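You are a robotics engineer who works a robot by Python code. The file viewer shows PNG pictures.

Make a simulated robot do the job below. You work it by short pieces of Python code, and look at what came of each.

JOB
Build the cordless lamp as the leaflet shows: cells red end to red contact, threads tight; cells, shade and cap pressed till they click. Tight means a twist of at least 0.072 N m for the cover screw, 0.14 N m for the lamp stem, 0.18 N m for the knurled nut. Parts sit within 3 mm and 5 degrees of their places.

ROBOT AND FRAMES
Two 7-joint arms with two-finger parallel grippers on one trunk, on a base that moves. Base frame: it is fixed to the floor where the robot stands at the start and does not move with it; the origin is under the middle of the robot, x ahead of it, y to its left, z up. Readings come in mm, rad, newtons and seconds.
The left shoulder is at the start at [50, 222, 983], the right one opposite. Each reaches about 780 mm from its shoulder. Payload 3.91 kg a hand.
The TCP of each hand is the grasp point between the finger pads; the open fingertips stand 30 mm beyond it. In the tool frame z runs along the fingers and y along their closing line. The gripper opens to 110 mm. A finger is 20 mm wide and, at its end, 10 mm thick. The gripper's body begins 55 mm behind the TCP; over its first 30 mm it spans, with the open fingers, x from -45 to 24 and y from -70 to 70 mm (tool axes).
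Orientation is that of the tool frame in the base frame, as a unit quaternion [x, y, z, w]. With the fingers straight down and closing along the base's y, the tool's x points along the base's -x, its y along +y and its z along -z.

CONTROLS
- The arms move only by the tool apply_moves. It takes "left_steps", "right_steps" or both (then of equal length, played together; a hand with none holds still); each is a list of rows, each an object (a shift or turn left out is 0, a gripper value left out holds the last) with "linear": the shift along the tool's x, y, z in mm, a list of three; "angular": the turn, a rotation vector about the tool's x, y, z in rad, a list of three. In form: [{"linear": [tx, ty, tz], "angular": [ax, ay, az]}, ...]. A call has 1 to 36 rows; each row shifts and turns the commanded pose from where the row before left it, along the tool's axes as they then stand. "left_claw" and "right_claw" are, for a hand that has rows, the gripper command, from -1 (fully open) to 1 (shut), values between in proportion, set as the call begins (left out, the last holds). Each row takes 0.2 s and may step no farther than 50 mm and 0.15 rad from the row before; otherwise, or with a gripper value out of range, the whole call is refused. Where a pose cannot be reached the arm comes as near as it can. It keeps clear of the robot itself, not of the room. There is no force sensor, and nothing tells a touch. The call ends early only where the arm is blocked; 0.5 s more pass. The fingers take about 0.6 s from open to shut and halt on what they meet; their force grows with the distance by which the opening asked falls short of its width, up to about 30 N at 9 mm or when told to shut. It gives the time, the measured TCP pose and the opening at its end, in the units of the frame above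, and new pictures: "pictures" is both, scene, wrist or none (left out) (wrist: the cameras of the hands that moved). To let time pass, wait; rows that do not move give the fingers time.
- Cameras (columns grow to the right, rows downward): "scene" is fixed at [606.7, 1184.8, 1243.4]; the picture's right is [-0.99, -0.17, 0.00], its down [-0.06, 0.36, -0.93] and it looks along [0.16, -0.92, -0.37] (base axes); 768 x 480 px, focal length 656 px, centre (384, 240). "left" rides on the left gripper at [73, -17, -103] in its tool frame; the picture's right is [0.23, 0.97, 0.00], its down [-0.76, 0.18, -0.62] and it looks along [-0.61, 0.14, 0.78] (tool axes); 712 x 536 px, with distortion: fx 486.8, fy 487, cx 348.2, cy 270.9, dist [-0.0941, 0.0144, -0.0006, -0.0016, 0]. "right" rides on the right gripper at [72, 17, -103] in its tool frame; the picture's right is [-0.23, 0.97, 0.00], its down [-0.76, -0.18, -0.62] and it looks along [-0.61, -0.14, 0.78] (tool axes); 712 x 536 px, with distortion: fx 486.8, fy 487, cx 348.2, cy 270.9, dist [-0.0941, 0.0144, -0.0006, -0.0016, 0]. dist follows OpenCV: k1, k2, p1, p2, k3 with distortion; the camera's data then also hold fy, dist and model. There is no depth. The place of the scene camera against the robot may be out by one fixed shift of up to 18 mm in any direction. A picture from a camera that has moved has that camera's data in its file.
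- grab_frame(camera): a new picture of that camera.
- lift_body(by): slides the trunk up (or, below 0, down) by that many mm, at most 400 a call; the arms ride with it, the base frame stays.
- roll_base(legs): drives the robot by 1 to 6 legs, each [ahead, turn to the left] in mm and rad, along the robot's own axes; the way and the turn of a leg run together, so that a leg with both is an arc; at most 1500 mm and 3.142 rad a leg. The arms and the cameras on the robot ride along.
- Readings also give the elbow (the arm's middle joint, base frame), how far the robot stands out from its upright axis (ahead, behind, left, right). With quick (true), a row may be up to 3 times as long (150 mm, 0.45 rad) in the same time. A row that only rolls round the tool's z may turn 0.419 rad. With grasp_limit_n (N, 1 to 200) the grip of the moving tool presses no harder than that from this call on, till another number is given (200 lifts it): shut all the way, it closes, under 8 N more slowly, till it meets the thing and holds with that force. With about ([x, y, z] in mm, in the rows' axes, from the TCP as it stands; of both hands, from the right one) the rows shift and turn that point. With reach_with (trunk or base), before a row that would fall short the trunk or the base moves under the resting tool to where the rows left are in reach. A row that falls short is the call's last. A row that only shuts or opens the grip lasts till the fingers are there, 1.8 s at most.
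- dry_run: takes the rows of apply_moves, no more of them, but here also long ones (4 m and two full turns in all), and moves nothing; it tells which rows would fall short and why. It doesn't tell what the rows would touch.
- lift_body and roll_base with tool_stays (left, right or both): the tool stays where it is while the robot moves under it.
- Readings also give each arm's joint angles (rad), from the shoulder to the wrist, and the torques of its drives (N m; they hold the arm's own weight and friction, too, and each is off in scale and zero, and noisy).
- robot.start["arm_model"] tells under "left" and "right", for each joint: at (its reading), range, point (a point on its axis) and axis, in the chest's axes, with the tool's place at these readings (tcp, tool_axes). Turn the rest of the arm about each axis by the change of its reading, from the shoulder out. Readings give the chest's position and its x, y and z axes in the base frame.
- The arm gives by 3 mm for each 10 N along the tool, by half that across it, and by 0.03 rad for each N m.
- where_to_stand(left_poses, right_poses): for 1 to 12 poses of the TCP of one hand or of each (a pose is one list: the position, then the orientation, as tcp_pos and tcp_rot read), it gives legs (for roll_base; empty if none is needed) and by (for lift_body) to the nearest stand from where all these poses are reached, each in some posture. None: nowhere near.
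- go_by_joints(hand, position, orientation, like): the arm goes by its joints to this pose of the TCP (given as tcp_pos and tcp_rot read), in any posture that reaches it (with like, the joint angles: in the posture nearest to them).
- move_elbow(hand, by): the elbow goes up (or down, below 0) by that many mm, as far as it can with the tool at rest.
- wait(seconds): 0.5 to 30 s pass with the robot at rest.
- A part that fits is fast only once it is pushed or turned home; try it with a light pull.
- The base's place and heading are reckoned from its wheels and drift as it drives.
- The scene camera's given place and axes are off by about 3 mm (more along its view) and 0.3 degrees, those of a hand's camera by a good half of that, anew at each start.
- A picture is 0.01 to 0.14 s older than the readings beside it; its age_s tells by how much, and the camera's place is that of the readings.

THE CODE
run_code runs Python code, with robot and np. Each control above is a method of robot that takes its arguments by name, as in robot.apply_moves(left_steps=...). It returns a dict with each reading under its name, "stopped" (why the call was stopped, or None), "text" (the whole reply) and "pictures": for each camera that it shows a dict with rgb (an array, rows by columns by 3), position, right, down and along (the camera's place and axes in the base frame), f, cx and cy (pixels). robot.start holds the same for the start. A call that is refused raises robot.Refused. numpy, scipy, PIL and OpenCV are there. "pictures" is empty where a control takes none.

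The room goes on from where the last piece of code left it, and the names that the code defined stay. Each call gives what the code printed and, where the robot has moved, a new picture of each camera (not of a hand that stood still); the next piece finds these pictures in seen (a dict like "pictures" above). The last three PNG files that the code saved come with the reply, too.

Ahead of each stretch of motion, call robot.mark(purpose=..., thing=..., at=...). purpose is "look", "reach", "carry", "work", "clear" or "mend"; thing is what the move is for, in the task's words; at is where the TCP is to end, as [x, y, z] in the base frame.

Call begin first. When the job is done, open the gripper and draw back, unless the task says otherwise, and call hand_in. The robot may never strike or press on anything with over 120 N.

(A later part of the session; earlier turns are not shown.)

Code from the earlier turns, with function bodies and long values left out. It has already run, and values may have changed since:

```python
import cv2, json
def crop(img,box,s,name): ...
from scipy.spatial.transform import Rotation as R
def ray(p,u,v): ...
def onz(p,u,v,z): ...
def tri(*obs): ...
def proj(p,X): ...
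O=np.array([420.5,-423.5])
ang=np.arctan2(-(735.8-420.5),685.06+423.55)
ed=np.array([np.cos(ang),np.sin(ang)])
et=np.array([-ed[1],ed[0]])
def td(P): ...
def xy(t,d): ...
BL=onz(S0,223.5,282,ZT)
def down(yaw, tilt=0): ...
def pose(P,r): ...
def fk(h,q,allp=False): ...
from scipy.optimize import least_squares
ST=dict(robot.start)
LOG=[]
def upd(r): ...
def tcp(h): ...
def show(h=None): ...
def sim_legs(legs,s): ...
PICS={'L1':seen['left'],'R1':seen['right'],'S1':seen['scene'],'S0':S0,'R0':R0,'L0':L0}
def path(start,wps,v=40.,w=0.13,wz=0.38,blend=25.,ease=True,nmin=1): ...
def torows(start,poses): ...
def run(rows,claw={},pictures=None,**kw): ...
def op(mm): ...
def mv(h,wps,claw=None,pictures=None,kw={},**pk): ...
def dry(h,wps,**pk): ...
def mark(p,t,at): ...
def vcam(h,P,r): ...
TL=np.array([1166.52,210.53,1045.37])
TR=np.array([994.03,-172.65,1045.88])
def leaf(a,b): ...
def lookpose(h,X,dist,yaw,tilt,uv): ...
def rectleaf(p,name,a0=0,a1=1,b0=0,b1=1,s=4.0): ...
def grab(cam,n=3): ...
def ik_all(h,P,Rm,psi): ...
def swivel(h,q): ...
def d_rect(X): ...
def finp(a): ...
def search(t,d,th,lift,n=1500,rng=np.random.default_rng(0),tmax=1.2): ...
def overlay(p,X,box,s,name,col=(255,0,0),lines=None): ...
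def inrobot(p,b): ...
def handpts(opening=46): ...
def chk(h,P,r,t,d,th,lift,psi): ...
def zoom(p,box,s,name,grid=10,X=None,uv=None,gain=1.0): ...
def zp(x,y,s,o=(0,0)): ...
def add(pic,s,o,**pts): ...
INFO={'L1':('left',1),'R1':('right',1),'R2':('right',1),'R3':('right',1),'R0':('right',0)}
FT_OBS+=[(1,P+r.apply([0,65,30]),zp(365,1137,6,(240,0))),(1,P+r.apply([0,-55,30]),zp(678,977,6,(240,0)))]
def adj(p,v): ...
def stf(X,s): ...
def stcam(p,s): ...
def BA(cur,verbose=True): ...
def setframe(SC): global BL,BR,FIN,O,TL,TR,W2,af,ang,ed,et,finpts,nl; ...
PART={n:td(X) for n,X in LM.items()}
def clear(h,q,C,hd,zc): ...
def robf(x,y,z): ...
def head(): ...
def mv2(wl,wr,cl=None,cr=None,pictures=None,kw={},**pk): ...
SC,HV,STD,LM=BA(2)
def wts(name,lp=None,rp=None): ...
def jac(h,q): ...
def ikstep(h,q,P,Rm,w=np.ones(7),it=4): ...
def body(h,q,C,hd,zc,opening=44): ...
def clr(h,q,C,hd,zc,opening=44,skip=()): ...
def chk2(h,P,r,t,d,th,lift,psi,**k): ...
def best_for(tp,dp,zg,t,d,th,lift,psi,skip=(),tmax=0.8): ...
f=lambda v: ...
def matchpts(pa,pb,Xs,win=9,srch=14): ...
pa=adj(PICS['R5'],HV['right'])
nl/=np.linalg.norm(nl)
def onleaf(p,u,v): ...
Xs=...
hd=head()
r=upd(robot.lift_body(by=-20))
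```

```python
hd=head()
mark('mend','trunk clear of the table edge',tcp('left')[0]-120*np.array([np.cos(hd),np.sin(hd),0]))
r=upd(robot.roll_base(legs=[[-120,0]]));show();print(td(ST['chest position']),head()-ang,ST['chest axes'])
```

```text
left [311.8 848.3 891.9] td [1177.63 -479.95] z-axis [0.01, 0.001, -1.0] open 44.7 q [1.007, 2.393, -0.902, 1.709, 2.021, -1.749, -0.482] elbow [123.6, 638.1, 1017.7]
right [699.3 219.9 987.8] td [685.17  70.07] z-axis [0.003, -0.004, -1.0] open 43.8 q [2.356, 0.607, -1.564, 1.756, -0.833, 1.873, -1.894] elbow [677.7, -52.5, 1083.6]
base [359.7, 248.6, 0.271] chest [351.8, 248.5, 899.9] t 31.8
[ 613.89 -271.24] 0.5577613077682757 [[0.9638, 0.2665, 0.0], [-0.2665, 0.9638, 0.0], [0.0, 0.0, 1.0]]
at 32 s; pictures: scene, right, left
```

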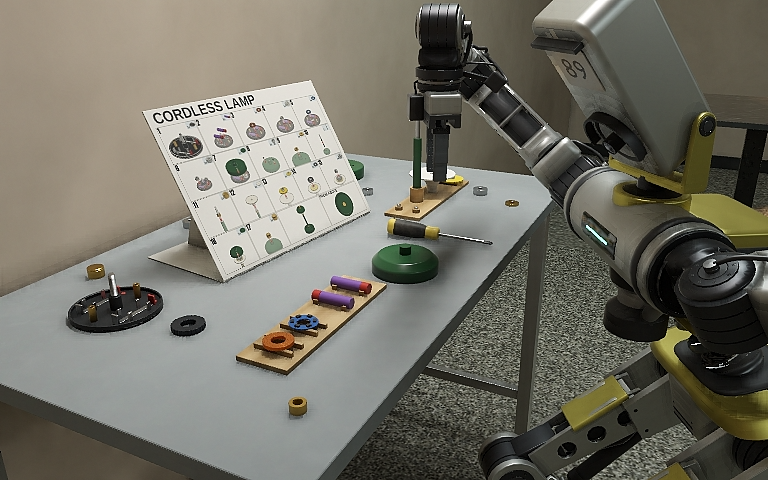

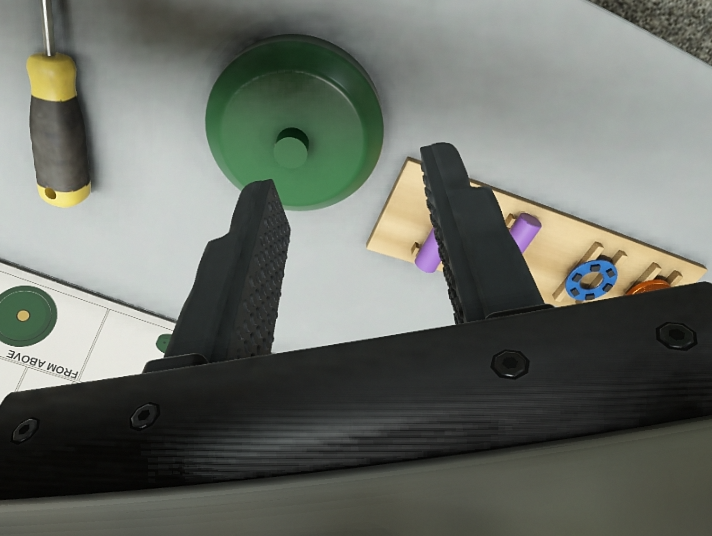

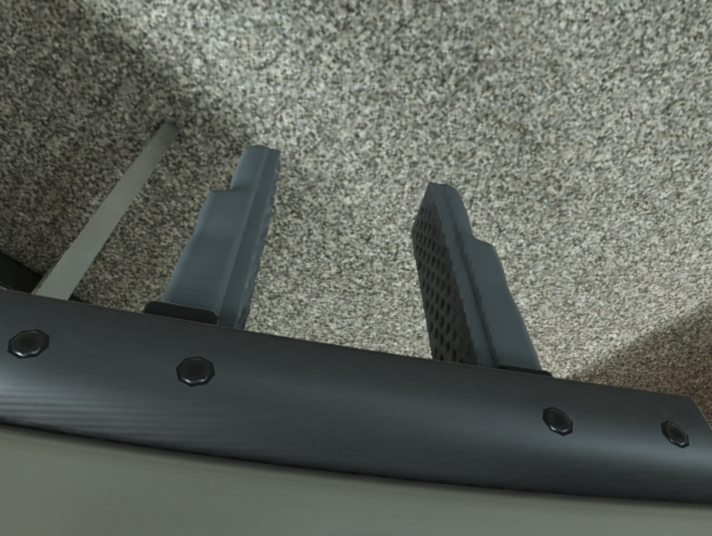

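```python
PICS['R9']=dict(seen['right'])
mark('reach','lamp base',np.r_[xy(1160,0),1100])
r=upd(robot.lift_body(by=205));print(ST['chest position'],ST['chest axes'])
if not r['stopped']:
    s0=np.r_[ST['chest position'][:2],head()];goal=np.r_[xy(580,-138),ang]
    f=lambda v:[[0,v[0]],[v[1],goal[2]-s0[2]-v[0]]]
    sol=least_squares(lambda v:(sim_legs(f(v),s0)-goal)[:2],[-1,145]);legs=[[float(a),float(b)] for a,b in f(sol.x)];print(legs)
    assert -1.3<legs[0][1]<-0.7
    r=upd(robot.roll_base(legs=legs));show();print(td(ST['chest position']),head()-ang,ST['chest axes'])
```

```text
[353.3, 248.4, 1103.6] [[0.9638, 0.2665, 0.0], [-0.2665, 0.9638, 0.0], [0.0, 0.0, 1.0]]
[[0.0, -1.0659738464377178], [137.6232168342625, 0.508212538669442]]
left [ 767.4  692.5 1096.4] td [1157.65    1.13] z-axis [0.007, -0.005, -1.0] open 44.7 q [1.011, 2.393, -0.904, 1.712, 2.019, -1.747, -0.48] elbow [493.5, 623.0, 1227.0]
right [ 741.   -44.8 1191.9] td [443.22 185.23] z-axis [0.001, -0.004, -1.0] open 43.8 q [2.353, 0.607, -1.564, 1.756, -0.834, 1.873, -1.894] elbow [571.3, -256.6, 1289.1]
base [464.1, 173.6, -0.32] chest [468.8, 173.4, 1105.0] t 39.6
[ 575.12 -137.73] -0.031197002850805622 [[0.9495, -0.3138, -0.0001], [0.3138, 0.9495, 0.0], [0.0001, -0.0001, 1.0]]
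at 40 s; pictures: scene, right, left
```

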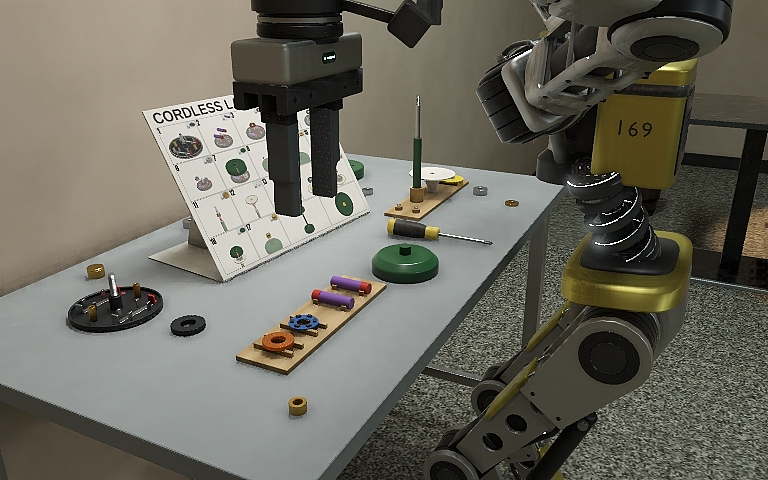

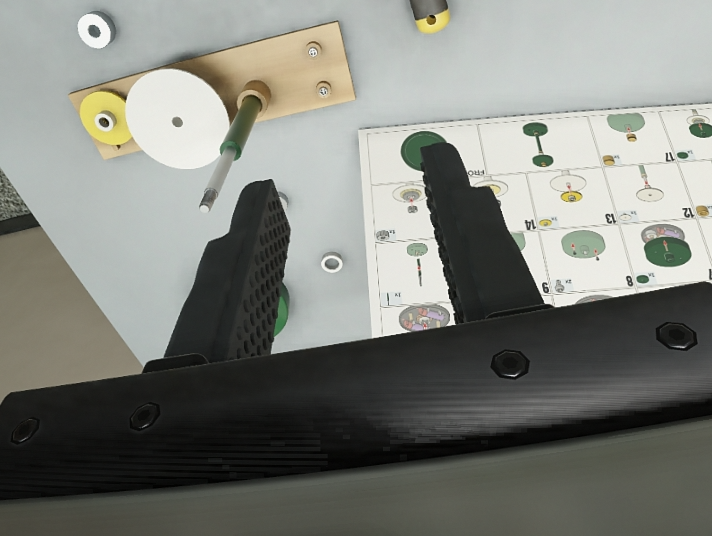

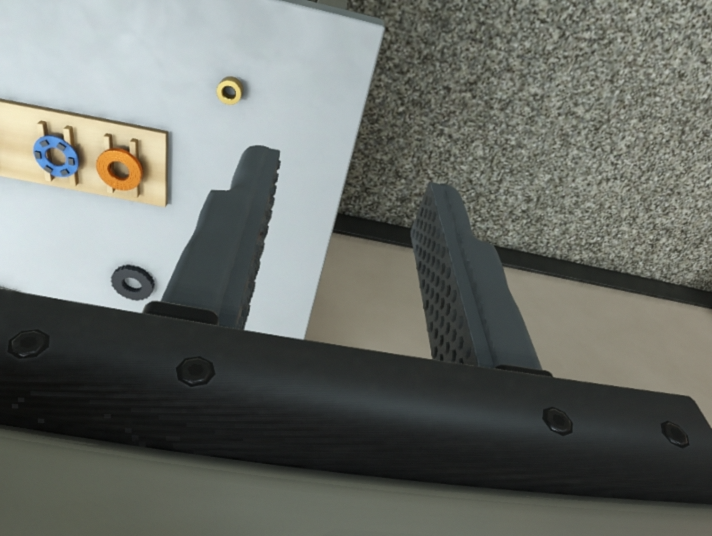

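```python
PICS['R10']=grab('right');PICS['L6']=grab('left');PICS['S7']=grab('scene');ST7=dict(ST)
zoom(PICS['R10'],(40,0,712,340),2.3,'a.png');zoom(PICS['L6'],(0,0,400,340),3.5,'b.png');zoom(PICS['S7'],(210,0,460,230),5.5,'c.png',gain=1.8)
```

```text
at 40 s; pictures: a.png, b.png, c.png
```

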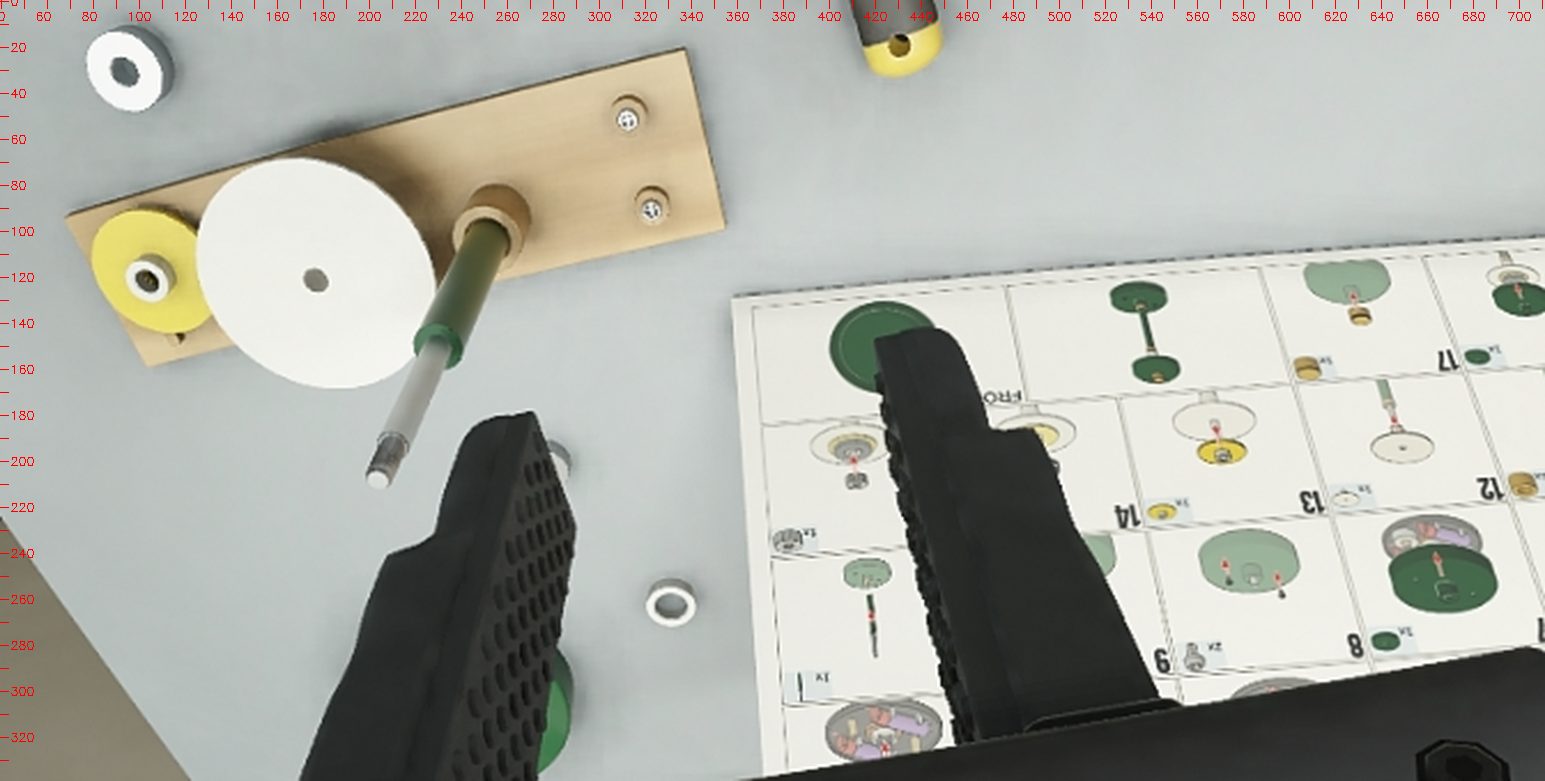

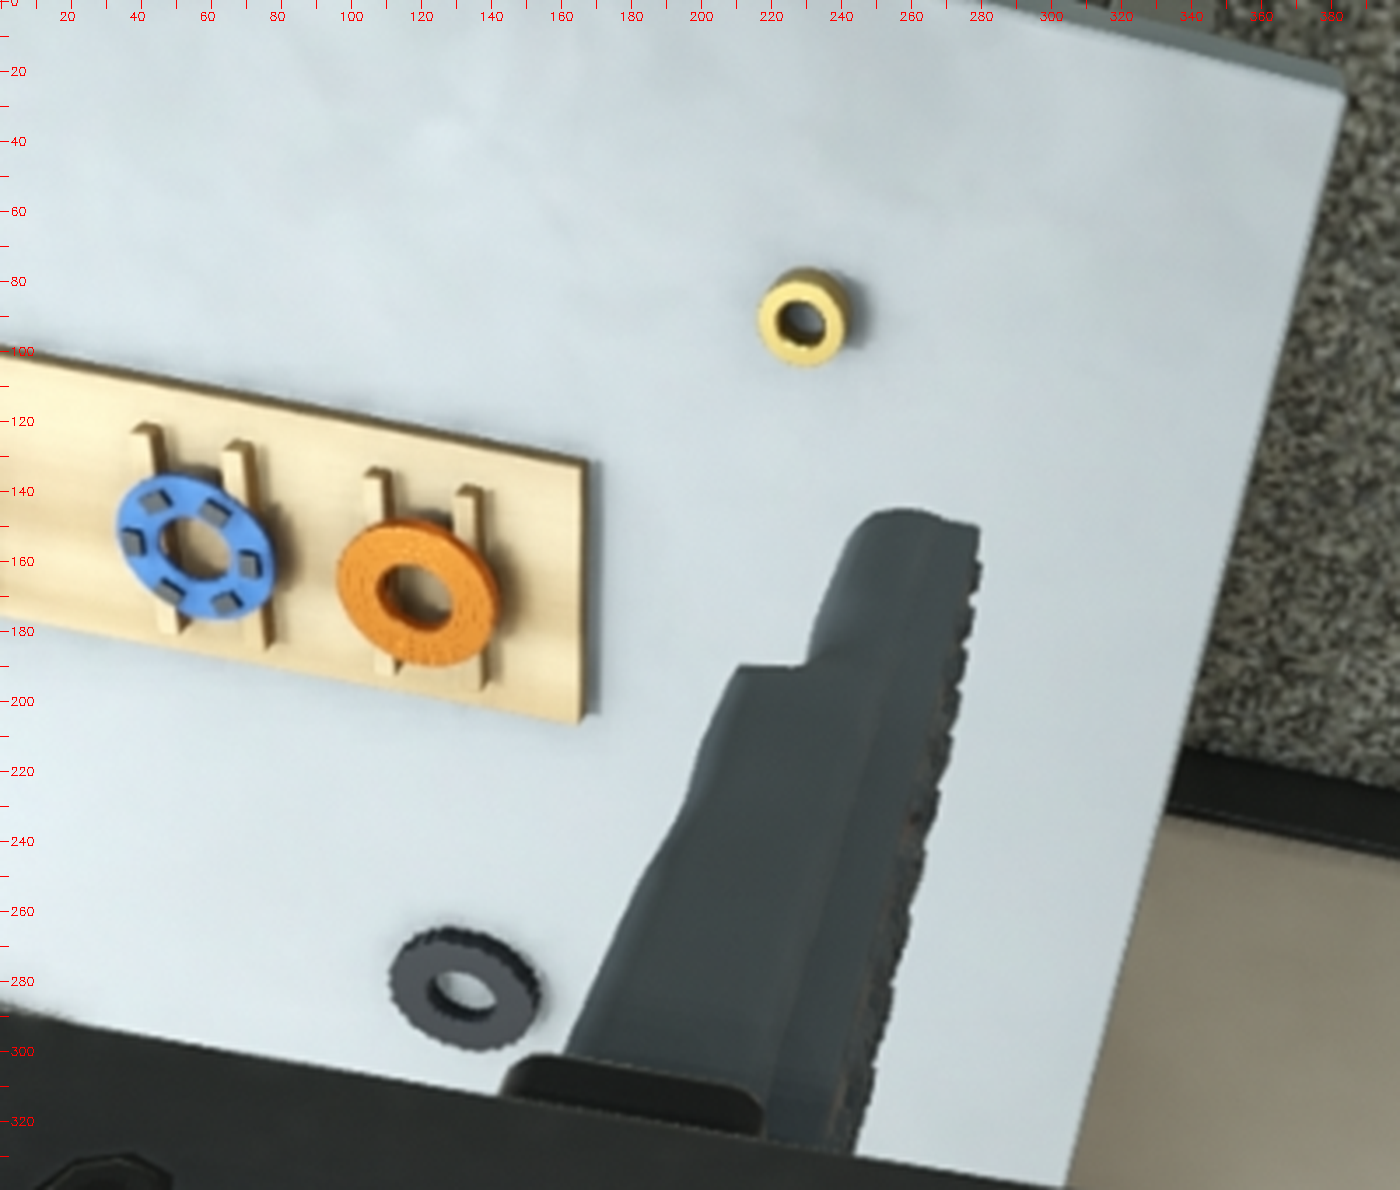

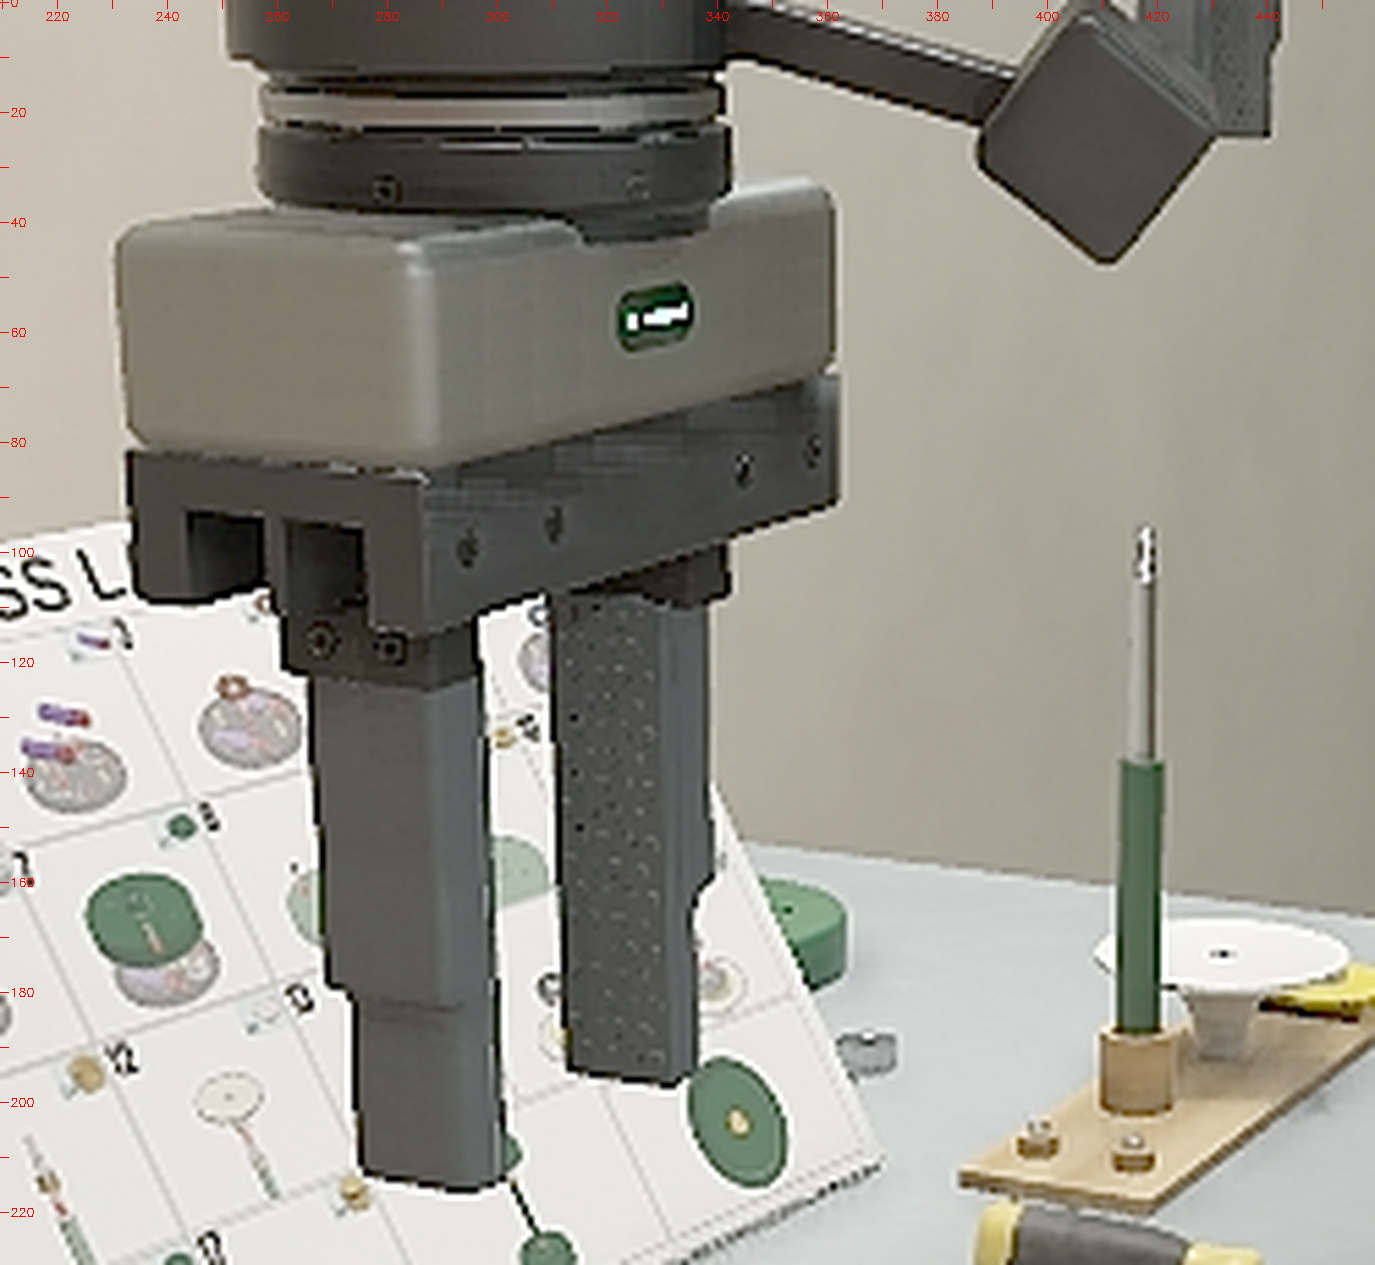

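```python
add('R10',2.3,(40,0),w1=(125,71),b2nr=(65,216),b2n=(685,50),b2f=(724,228),scr1=(627,120),scr2=(650,210),white=(316,280),yellow=(148,280),spacer=(671,605),p15=(856,481),p13=(1222,453),stemtop=(378,479),hole=(899,45))
add('L6',3.5,(0,0),sleeve=(802,324),blue=(195,547),orange=(416,594),b1nl=(582,467),b1fl=(580,724),ring=(464,994),tabc=(1345,96))
add('R4',2.2,(0,0),yellow=(187,636),hole=(936,481));add('R1',2.5,(0,0),hole=(586,255));add('R3',0,0,spacer=(252,120));add('S',5.5,(210,0),stemtop=(1145,530));add('L2',0,0,tabc=(298,258))
INFO.update(R10=('right',3),L6=('left',3),L2=('left',1))
P,r_=tcp('left');FT_OBS+=[(3,P+r_.apply([0,32.3,30]),zp(420,1185,5.5,(210,0))),(3,P+r_.apply([0,-22.3,30]),zp(618,1079,5.5,(210,0)))]
def relocate(cur):
    global SC,HV,STD,LM,PART
    SC,HV,STD,LM=BA(cur);setframe(SC)
    PART.update({n:td(X) for n,X in LM.items()})
    print('table',O,np.degrees(ang),'robot',td(ST['chest position']),np.degrees(head()-ang))
relocate(3)
print({n:(td(X).round(1).tolist(),X[2].round(1)) for n,X in LM.items()})
P,r_=tcp('left')
X=[[x,y,z] for x in(-22,22) for y in(-55,55) for z in(-55,-102)]+[[x,y,30] for x in(-10,10) for y in(-32.3,-22.3,22.3,32.3)]
q=dict(SC);q['rgb']=PICS['S7']['rgb'];zoom(q,(210,0,460,230),5.5,'a.png',gain=1.8,X=P+r_.apply(X))
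```

```text
scene [-17.39   8.64  -0.99   4.27   7.82   3.92] hands {'left': array([ 0.33,  0.31, -2.57, -1.15, -1.8 ,  1.14]), 'right': array([-1.27,  0.97, -0.85,  0.75, -2.73,  0.76])} stands {0: array([ 1.68,  1.08, -0.1 ]), 1: array([ 0.26, -4.03, -4.36]), 2: array([ -2.97,  -8.55, -17.78]), 3: array([0., 0., 0.])} rms 0.5958915176317198
[('S', 'b1nr', [-0.7, -2.7]), ('S', 'b1fr', [-0.3, -1.8])] [ 0.87  0.37  0.54  0.13  0.25  0.95  0.04  0.2  -1.38  1.15 -0.27 -1.19
 -0.13 -0.95]
table [ 423.02 -421.44] -17.594794540999665 robot [ 580.85 -136.17] -0.6933956571565906
{'b1fl': ([1026.7, 208.2], np.float64(783.8)), 'b1fr': ([746.1, 208.7], np.float64(787.2)), 'b1nl': ([1026.1, 128.6], np.float64(783.4)), 'b1nr': ([745.8, 130.0], np.float64(786.5)), 'b2f': ([434.6, 289.7], np.float64(784.5)), 'b2n': ([435.8, 209.1], np.float64(787.5)), 'b2nr': ([137.0, 210.5], np.float64(786.1)), 'blue': ([925.5, 168.8], np.float64(794.4)), 'cap': ([919.3, 585.8], np.float64(793.4)), 'fa': ([497.3, 349.8], np.float64(814.8)), 'hole': ([521.4, 222.1], np.float64(812.3)), 'lfBL': ([837.5, 378.1], np.float64(787.3)), 'nut': ([312.9, 392.7], np.float64(790.0)), 'orange': ([986.0, 168.4], np.float64(797.3)), 'p13': ([633.2, 401.9], np.float64(873.9)), 'p14': ([552.7, 393.5], np.float64(874.8)), 'p15': ([472.3, 382.7], np.float64(873.6)), 'ring': ([988.4, 323.4], np.float64(784.7)), 'scr1': ([406.2, 229.8], np.float64(798.7)), 'scr2': ([405.0, 270.3], np.float64(796.0)), 'shadetop': ([668.5, 134.7], np.float64(823.6)), 'sleeve': ([1079.7, 75.8], np.float64(789.2)), 'spacer': ([358.2, 491.5], np.float64(791.7)), 'stemtop': ([335.4, 261.5], np.float64(1015.4)), 'tabc': ([1195.5, -2.9], np.float64(777.9)), 'tip': ([496.8, 33.4], np.float64(784.9)), 'w1': ([201.9, 159.4], np.float64(794.2)), 'washer':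 ([245.6, 71.3], np.float64(785.6)), 'white': ([260.7, 255.6], np.float64(832.0)), 'yellow': ([174.1, 242.5], np.float64(809.7))}
at 40 s; pictures: a.png
```

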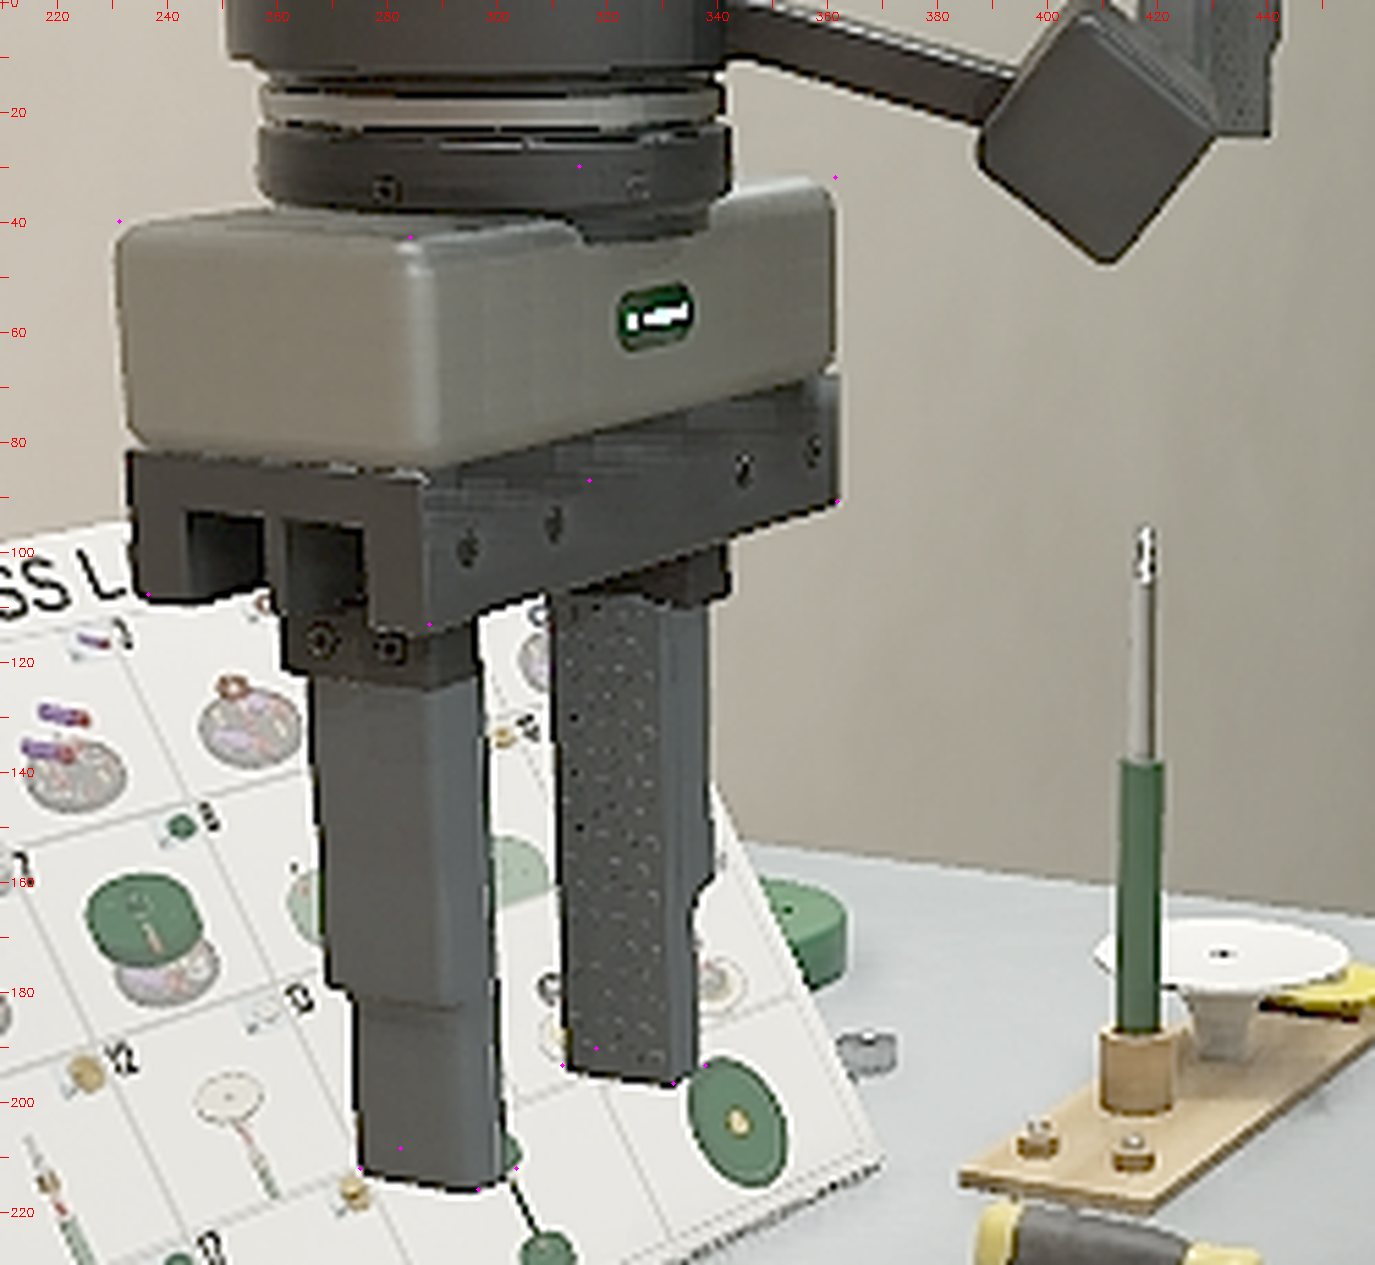

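```python
ZT=779.5;setframe(SC)
def hc(h,n=3):
    p=grab(h,n);q=adj(p,HV[h]);q['raw']=p;q['tcp']=tcp(h);q['hand']=h;q['open']=ST[h+'_opening'];return q
def sc_(n=3):
    q=dict(SC);q['rgb']=grab('scene',n)['rgb'];return q
def predict(h,wps,show_=True,skip=(),opening=44,**pk):
    """joint path and least clearance by the offline model"""
    q=np.array(ST[h+'_joint angles']);C=np.array(ST['chest position']);hd=head();Rz=R.from_euler('z',hd);worst={};qs=[];em=0
    for P,r_ in path(tcp(h),wps,v=15,w=0.05,ease=False):
        q,e1,e2=ikstep(h,q,Rz.inv().apply(P-C),(Rz.inv()*r_).as_matrix());qs.append(q);em=max(em,e1,e2*300)
        for k,v in clr(h,q,C[:2],hd,C[2],opening,skip).items():worst[k]=min(worst.get(k,999),v)
    qs=np.array(qs)
    if show_:print('q end',q,'min',qs.min(0),'max',qs.max(0),'err',round(em,1),'swivel',round(swivel(h,q),2),worst)
    return q
OBST={'stem':(335,262,8,1016),'white':(261,256,42,833),'shade':(668,135,58,826),'cover':(216,529,62,830)}
Bp=onz(SC,115.5,309,ZT+5);print(Bp,td(Bp))
rb=down(ang+0.3,0.15);P=np.r_[Bp[:2],ZT+60]-rb.apply([0,0,130])+rb.apply([5,0,0])
print(P,proj(vcam('left',P,rb),[Bp+[62*np.cos(a),62*np.sin(a),0] for a in np.arange(4)*np.pi/2]+[Bp+[0,0,55]]))
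predict('left',[(P,rb)]);dry('left',[(P,rb),(P+rb.apply([0,0,125]),rb)])
mark('reach','lamp base',P)
mv('left',[(P,rb)]);show('left');print(ST['chest position'])
A1=hc('left');zoom(A1,(150,0,560,340),3.5,'a.png',gain=1.6)
```

```text
[1154.82  398.52  784.5 ] [1005.61  449.18]
[1130.45  398.69  967.29] [[329.12 142.62]
 [454.32  75.58]
 [378.12 -71.47]
 [239.82  25.44]
 [346.68  96.2 ]]
q end [-0.98  2.41  0.57  1.11  2.18 -1.17  0.39] min [-0.98  1.76 -0.89  1.11  1.76 -1.73 -0.43] max [ 1.    2.41  0.57  1.81  2.18 -1.17  0.4 ] err 0.0 swivel 0.87 {'leaf': 120, 'wall': 198, 'stem': 532, 'white': 608, 'shade': 293, 'cover': 690}
every row is in reach
left [1130.3  397.4  968.2] td [997.14 426.15] z-axis [0.15, -0.001, -0.989] open 44.7 q [-0.974, 2.414, 0.562, 1.107, 2.182, -1.173, 0.387] elbow [832.8, 485.5, 1218.6]
base [464.4, 173.4, -0.32] chest [468.1, 174.3, 1103.5] t 43.0
[468.1, 174.3, 1103.5]
at 43 s; pictures: scene, left, a.png
```

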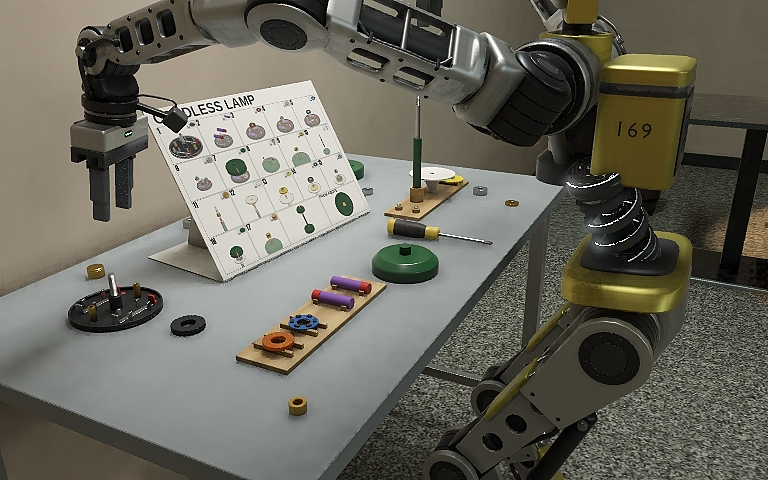

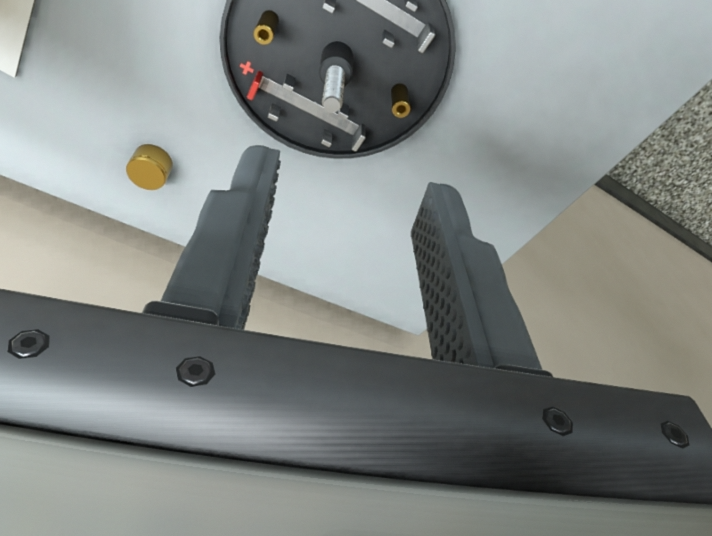

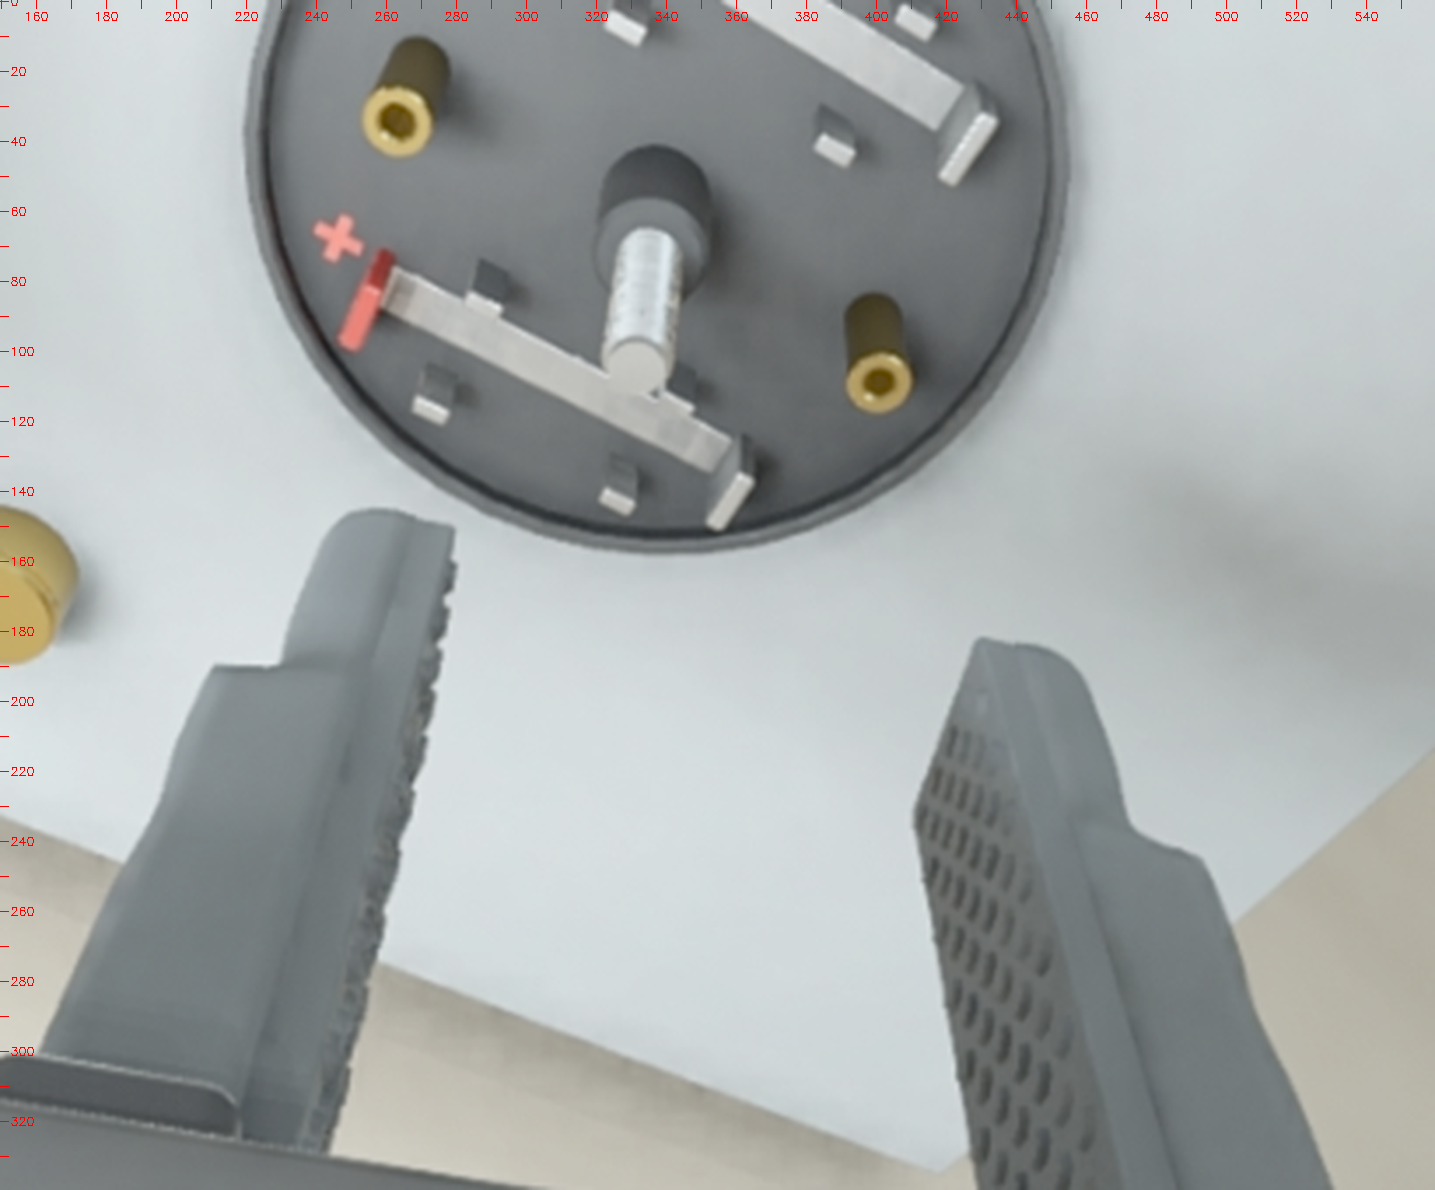

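```python
o=(150,0)
pa=dict(stud=zp(637,366,3.5,o),pR=zp(397,121,3.5,o),pL=zp(879,381,3.5,o))
ps=dict(stud=zp(890,590,8,(0,200)),pR=zp(1092,672,8,(0,200)),pL=zp(733,857,8,(0,200)))
F={}
for k in pa: F[k],e=tri((A1,*pa[k]),(SC,*ps[k]));print(k,F[k],td(F[k]),e)
v=F['pL']-F['pR'];print(np.linalg.norm(v),np.degrees(np.arctan2(v@np.r_[ed,0],v@np.r_[et,0])),(F['pL']+F['pR'])/2)
def fitcirc(p,uvs,z):
    X=np.array([onz(p,*uv,z)[:2] for uv in uvs]);s=least_squares(lambda v:np.linalg.norm(X-v[:2],axis=1)-v[2],[*X.mean(0),20]);return s.x,np.abs(s.fun).max()
print('rim',fitcirc(A1,[zp(x,y,3.5,o) for x,y in((245,130),(1069,170),(660,553),(330,385),(960,435),(262,10),(1038,5))],ZT+9))
for n,(x,y) in dict(redtop=(362,320),negtop=(730,502),clip1=(484,303),clip2=(430,410),clip3=(618,500),negtop2=(968,148),c4=(835,152),c5=(916,22),c6=(627,28)).items():
    X=onz(A1,*zp(x,y,3.5,o),ZT+(19 if 'top' in n else 15));print(n,td(X)-td(F['stud']))
print('table back edge',[td(onz(A1,*uv,ZT)) for uv in((0,175),(184,246),(417,335))],'wall foot',[td(onz(A1,*uv,0)) for uv in((607,176),(711,244))],'foot corner',td(onz(A1,15,76,ZT+2)),'cap',tri((A1,146,173),(SC,*zp(765,540,8,(0,200)))))
```

```text
stud [1158.08  391.24  839.33] [999.66 454.49] [0.43, 0.43]
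pR [1145.58  350.62  804.67] [957.17 454.86] [0.35, 0.35]
pL [1170.23  431.81  804.24] [1042.01  453.81] [0.23, 0.23]
84.85091025096726 -0.7073472070768488 [1157.91  391.22  804.46]
rim (array([1157.31,  391.27,   66.29]), np.float64(0.38390125685987186))
redtop [-34.35  36.23]
negtop [35.16 34.93]
clip1 [-17.79  25.36]
clip2 [-17.53  48.01]
clip3 [18.97 47.15]
negtop2 [ 34.19 -37.36]
c4 [ 18.27 -25.11]
c5 [ 17.94 -47.49]
c6 [-18.09 -24.92]
table back edge [array([823.07, 657.85]), array([967.54, 656.12]), array([1199.97,  654.35])] wall foot [array([1890.67,  661.01]), array([2377.7 ,  649.07])] foot corner [829.65 564.68] cap (array([1259.59,  279.36,  793.61]), [0.67, 0.67])
at 43 s; pictures: none, as the robot has not moved
```

```python
B0=np.array([1157.9,391.2])
Pg=np.r_[B0,827]-rb.apply([0,0,15])
mark('reach','lamp base',Pg)
mv('left',[(Pg-rb.apply([0,0,45]),rb),(Pg,rb)],claw=op(36),v=35);show('left');print(Pg)
A2=hc('left');zoom(A2,(150,0,560,340),3.5,'a.png',gain=1.4,X=[F['stud'],F['pR'],F['pL']])
```

```text
left [1149.8  394.1  879.3] td [999.89 445.73] z-axis [0.154, -0.002, -0.988] open 35.6 q [-1.162, 2.56, 0.347, 0.97, 2.48, -0.939, 0.253] elbow [864.0, 445.9, 1187.7]
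base [464.4, 173.4, -0.32] chest [468.6, 174.5, 1105.7] t 44.3
[1155.66  391.22  841.83]
at 44 s; pictures: scene, left, a.png
```

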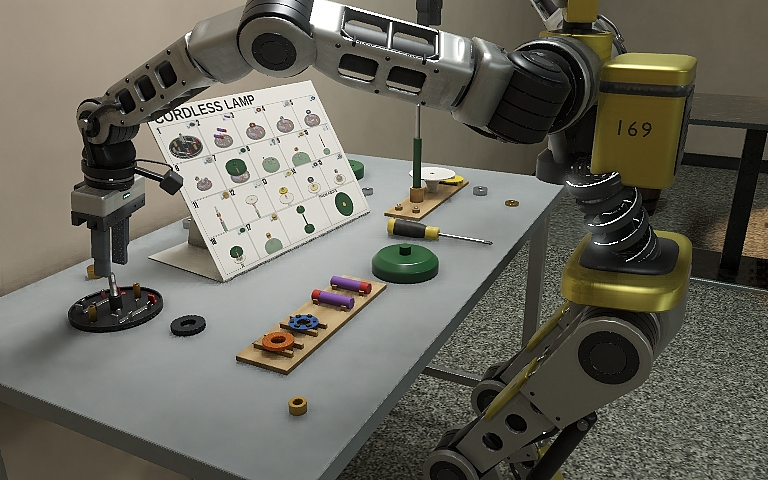

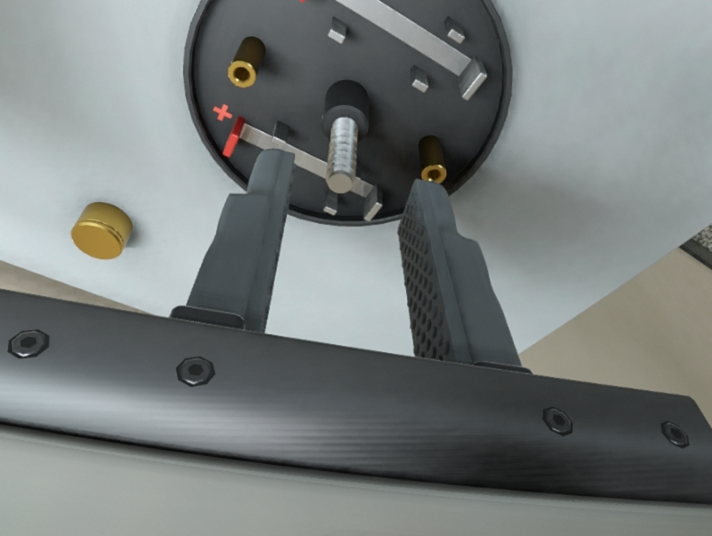

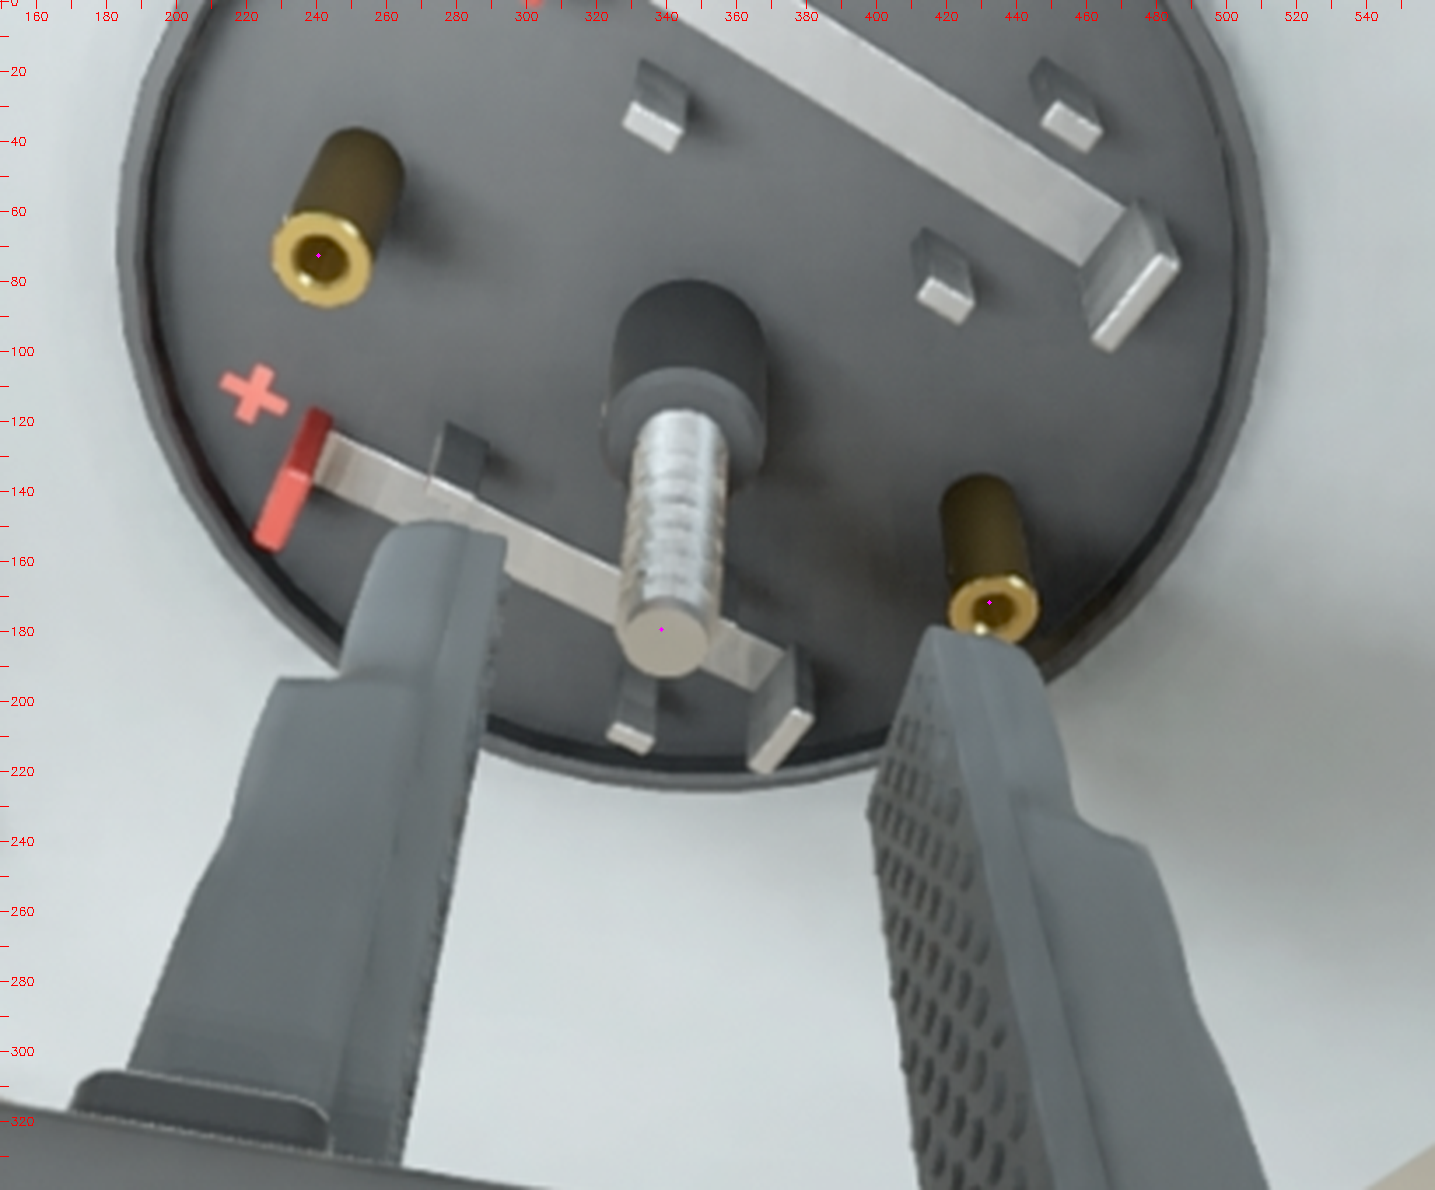

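```python
print(LOG[-1].get('text'))
def run(rows,claw={},pictures=None,**kw):
    n=max(len(x) for x in rows.values());rows={h:x+[{}]*(n-len(x)) for h,x in rows.items()}
    k=int(np.ceil(n/36));m=int(np.ceil(n/k))
    for i in range(0,n,m):
        a={h+'_steps':[s if s else {'linear':[0,0,0]} for s in x[i:i+m]] for h,x in rows.items()}
        a.update({h+'_claw':float(c) for h,c in claw.items() if c is not None})
        if pictures and i+m>=n:a['pictures']=pictures
        r=upd(robot.apply_moves(**a,**kw))
        extra=[l for l in r['text'].split('\n') if not any(l.startswith(p) for p in('clock','left_','right_','trunk travel','robot x','stands out','chest '))]
        if extra or r.get('stopped'):
            print('NOTE:',extra)
            if r.get('stopped') or any('short' in l for l in extra): raise RuntimeError('call ended early')
    return r
def tochest(P,r_):
    Rz=R.from_euler('z',head()).inv();return Rz.apply(np.array(P)-np.array(ST['chest position'])),(Rz*r_).as_matrix()
Pr=robf(320,480,985);rr_=down(ang+0.3,0.05)
predict('left',[(tcp('left')[0]+[-10,0,45],rb),(Pr,rr_)])
for P,r_ in((Pr,rr_),(np.r_[xy(1000,400),930],rb),(Pg,rb),(np.r_[xy(675,272),842],rb)):
    print([(psi,ik_all('left',*tochest(P,r_),psi)) for psi in (1.3,1.6)])
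```

```text
clock: 44.3
left_tcp_pos: [1149.8, 394.1, 879.3]
left_tcp_rot: [0.0, 0.997, -0.001, 0.077]
left_opening: 35.6
left_joint angles: [-1.162, 2.56, 0.347, 0.97, 2.48, -0.939, 0.253]
left_joint torques: [12.86, 1.79, 2.31, -5.19, -0.2, 0.17, 0.17]
left_elbow: [864.0, 445.9, 1187.7]
left hand out of reach, approached as far as the arm can: row 4 (row 4: joint 1, 2 at its end (1 is at the shoulder); short by 10.0 mm and 0.0 rad)
right_tcp_pos: [741.2, -44.6, 1192.0]
right_tcp_rot: [0.15, 0.989, -0.002, 0.001]
right_opening: 43.8
right_joint angles: [2.353, 0.609, -1.564, 1.758, -0.834, 1.873, -1.894]
right_joint torques: [8.94, -1.34, 3.73, -3.98, 0.17, 0.01, -0.01]
right_elbow: [571.6, -255.8, 1283.7]
left joints allow a turn about the tool's z of: [3.142, -2.618]
trunk travel left (down, up): [-346.0, 136.0]
robot x, y, heading: [464.4, 173.4, -0.32]
stands out: [616.0, 293.0, 481.0, 434.0]
chest position: [468.6, 174.5, 1105.7]
chest axes: [[0.9496, -0.3133, 0.0002], [0.3133, 0.9496, -0.0002], [-0.0002, 0.0002, 1.0]]
q end [ 0.08  2.31 -0.47  1.91  2.22 -1.03  0.27] min [-1.12  2.28 -0.47  1.    2.22 -1.03  0.26] max [ 0.08  2.56  0.34  1.91  2.47 -0.94  0.36] err 0.0 swivel 0.79 {'leaf': 97, 'wall': 181, 'stem': 533, 'white': 609, 'shade': 294, 'cover': 671}
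[(1.3, [array([ 0.44,  1.93, -0.47,  1.91,  1.86, -1.41,  0.47]), array([ 0.44,  1.93, -0.47,  1.91, -1.29,  1.41, -2.67])]), (1.6, [array([ 1.01,  1.74, -0.85,  1.91,  1.69, -1.66,  0.52]), array([ 1.01,  1.74, -0.85,  1.91, -1.46,  1.66, -2.62])])]
[(1.3, [array([ 1.9 ,  0.98, -2.05,  1.28,  1.72, -1.3 ,  0.56]), array([ 1.9 ,  0.98, -2.05,  1.28, -1.42,  1.3 , -2.58])]), (1.6, [array([ 1.58,  1.02, -1.54,  1.28,  1.48, -1.48,  0.57]), array([ 1.58,  1.02, -1.54,  1.28, -1.66,  1.48, -2.57])])]
[(1.3, [array([ 1.55,  0.77, -1.86,  0.88,  1.69, -1.19,  0.41]), array([ 1.55,  0.77, -1.86,  0.88, -1.45,  1.19, -2.73])]), (1.6, [array([ 1.37,  0.78, -1.46,  0.88,  1.42, -1.32,  0.41]), array([ 1.37,  0.78, -1.46,  0.88, -1.72,  1.32, -2.73])])]
[(1.3, [array([ 1.67,  0.51, -1.95,  1.93,  1.38, -1.26,  1.77]), array([ 1.67,  0.51, -1.95,  1.93, -1.76,  1.26, -1.37])]), (1.6, [array([ 1.4 ,  0.56, -1.63,  1.93,  1.23, -1.5 ,  1.71]), array([ 1.4 ,  0.56, -1.63,  1.93, -1.91,  1.5 , -1.44])])]
at 44 s; pictures: none, as the robot has not moved
```

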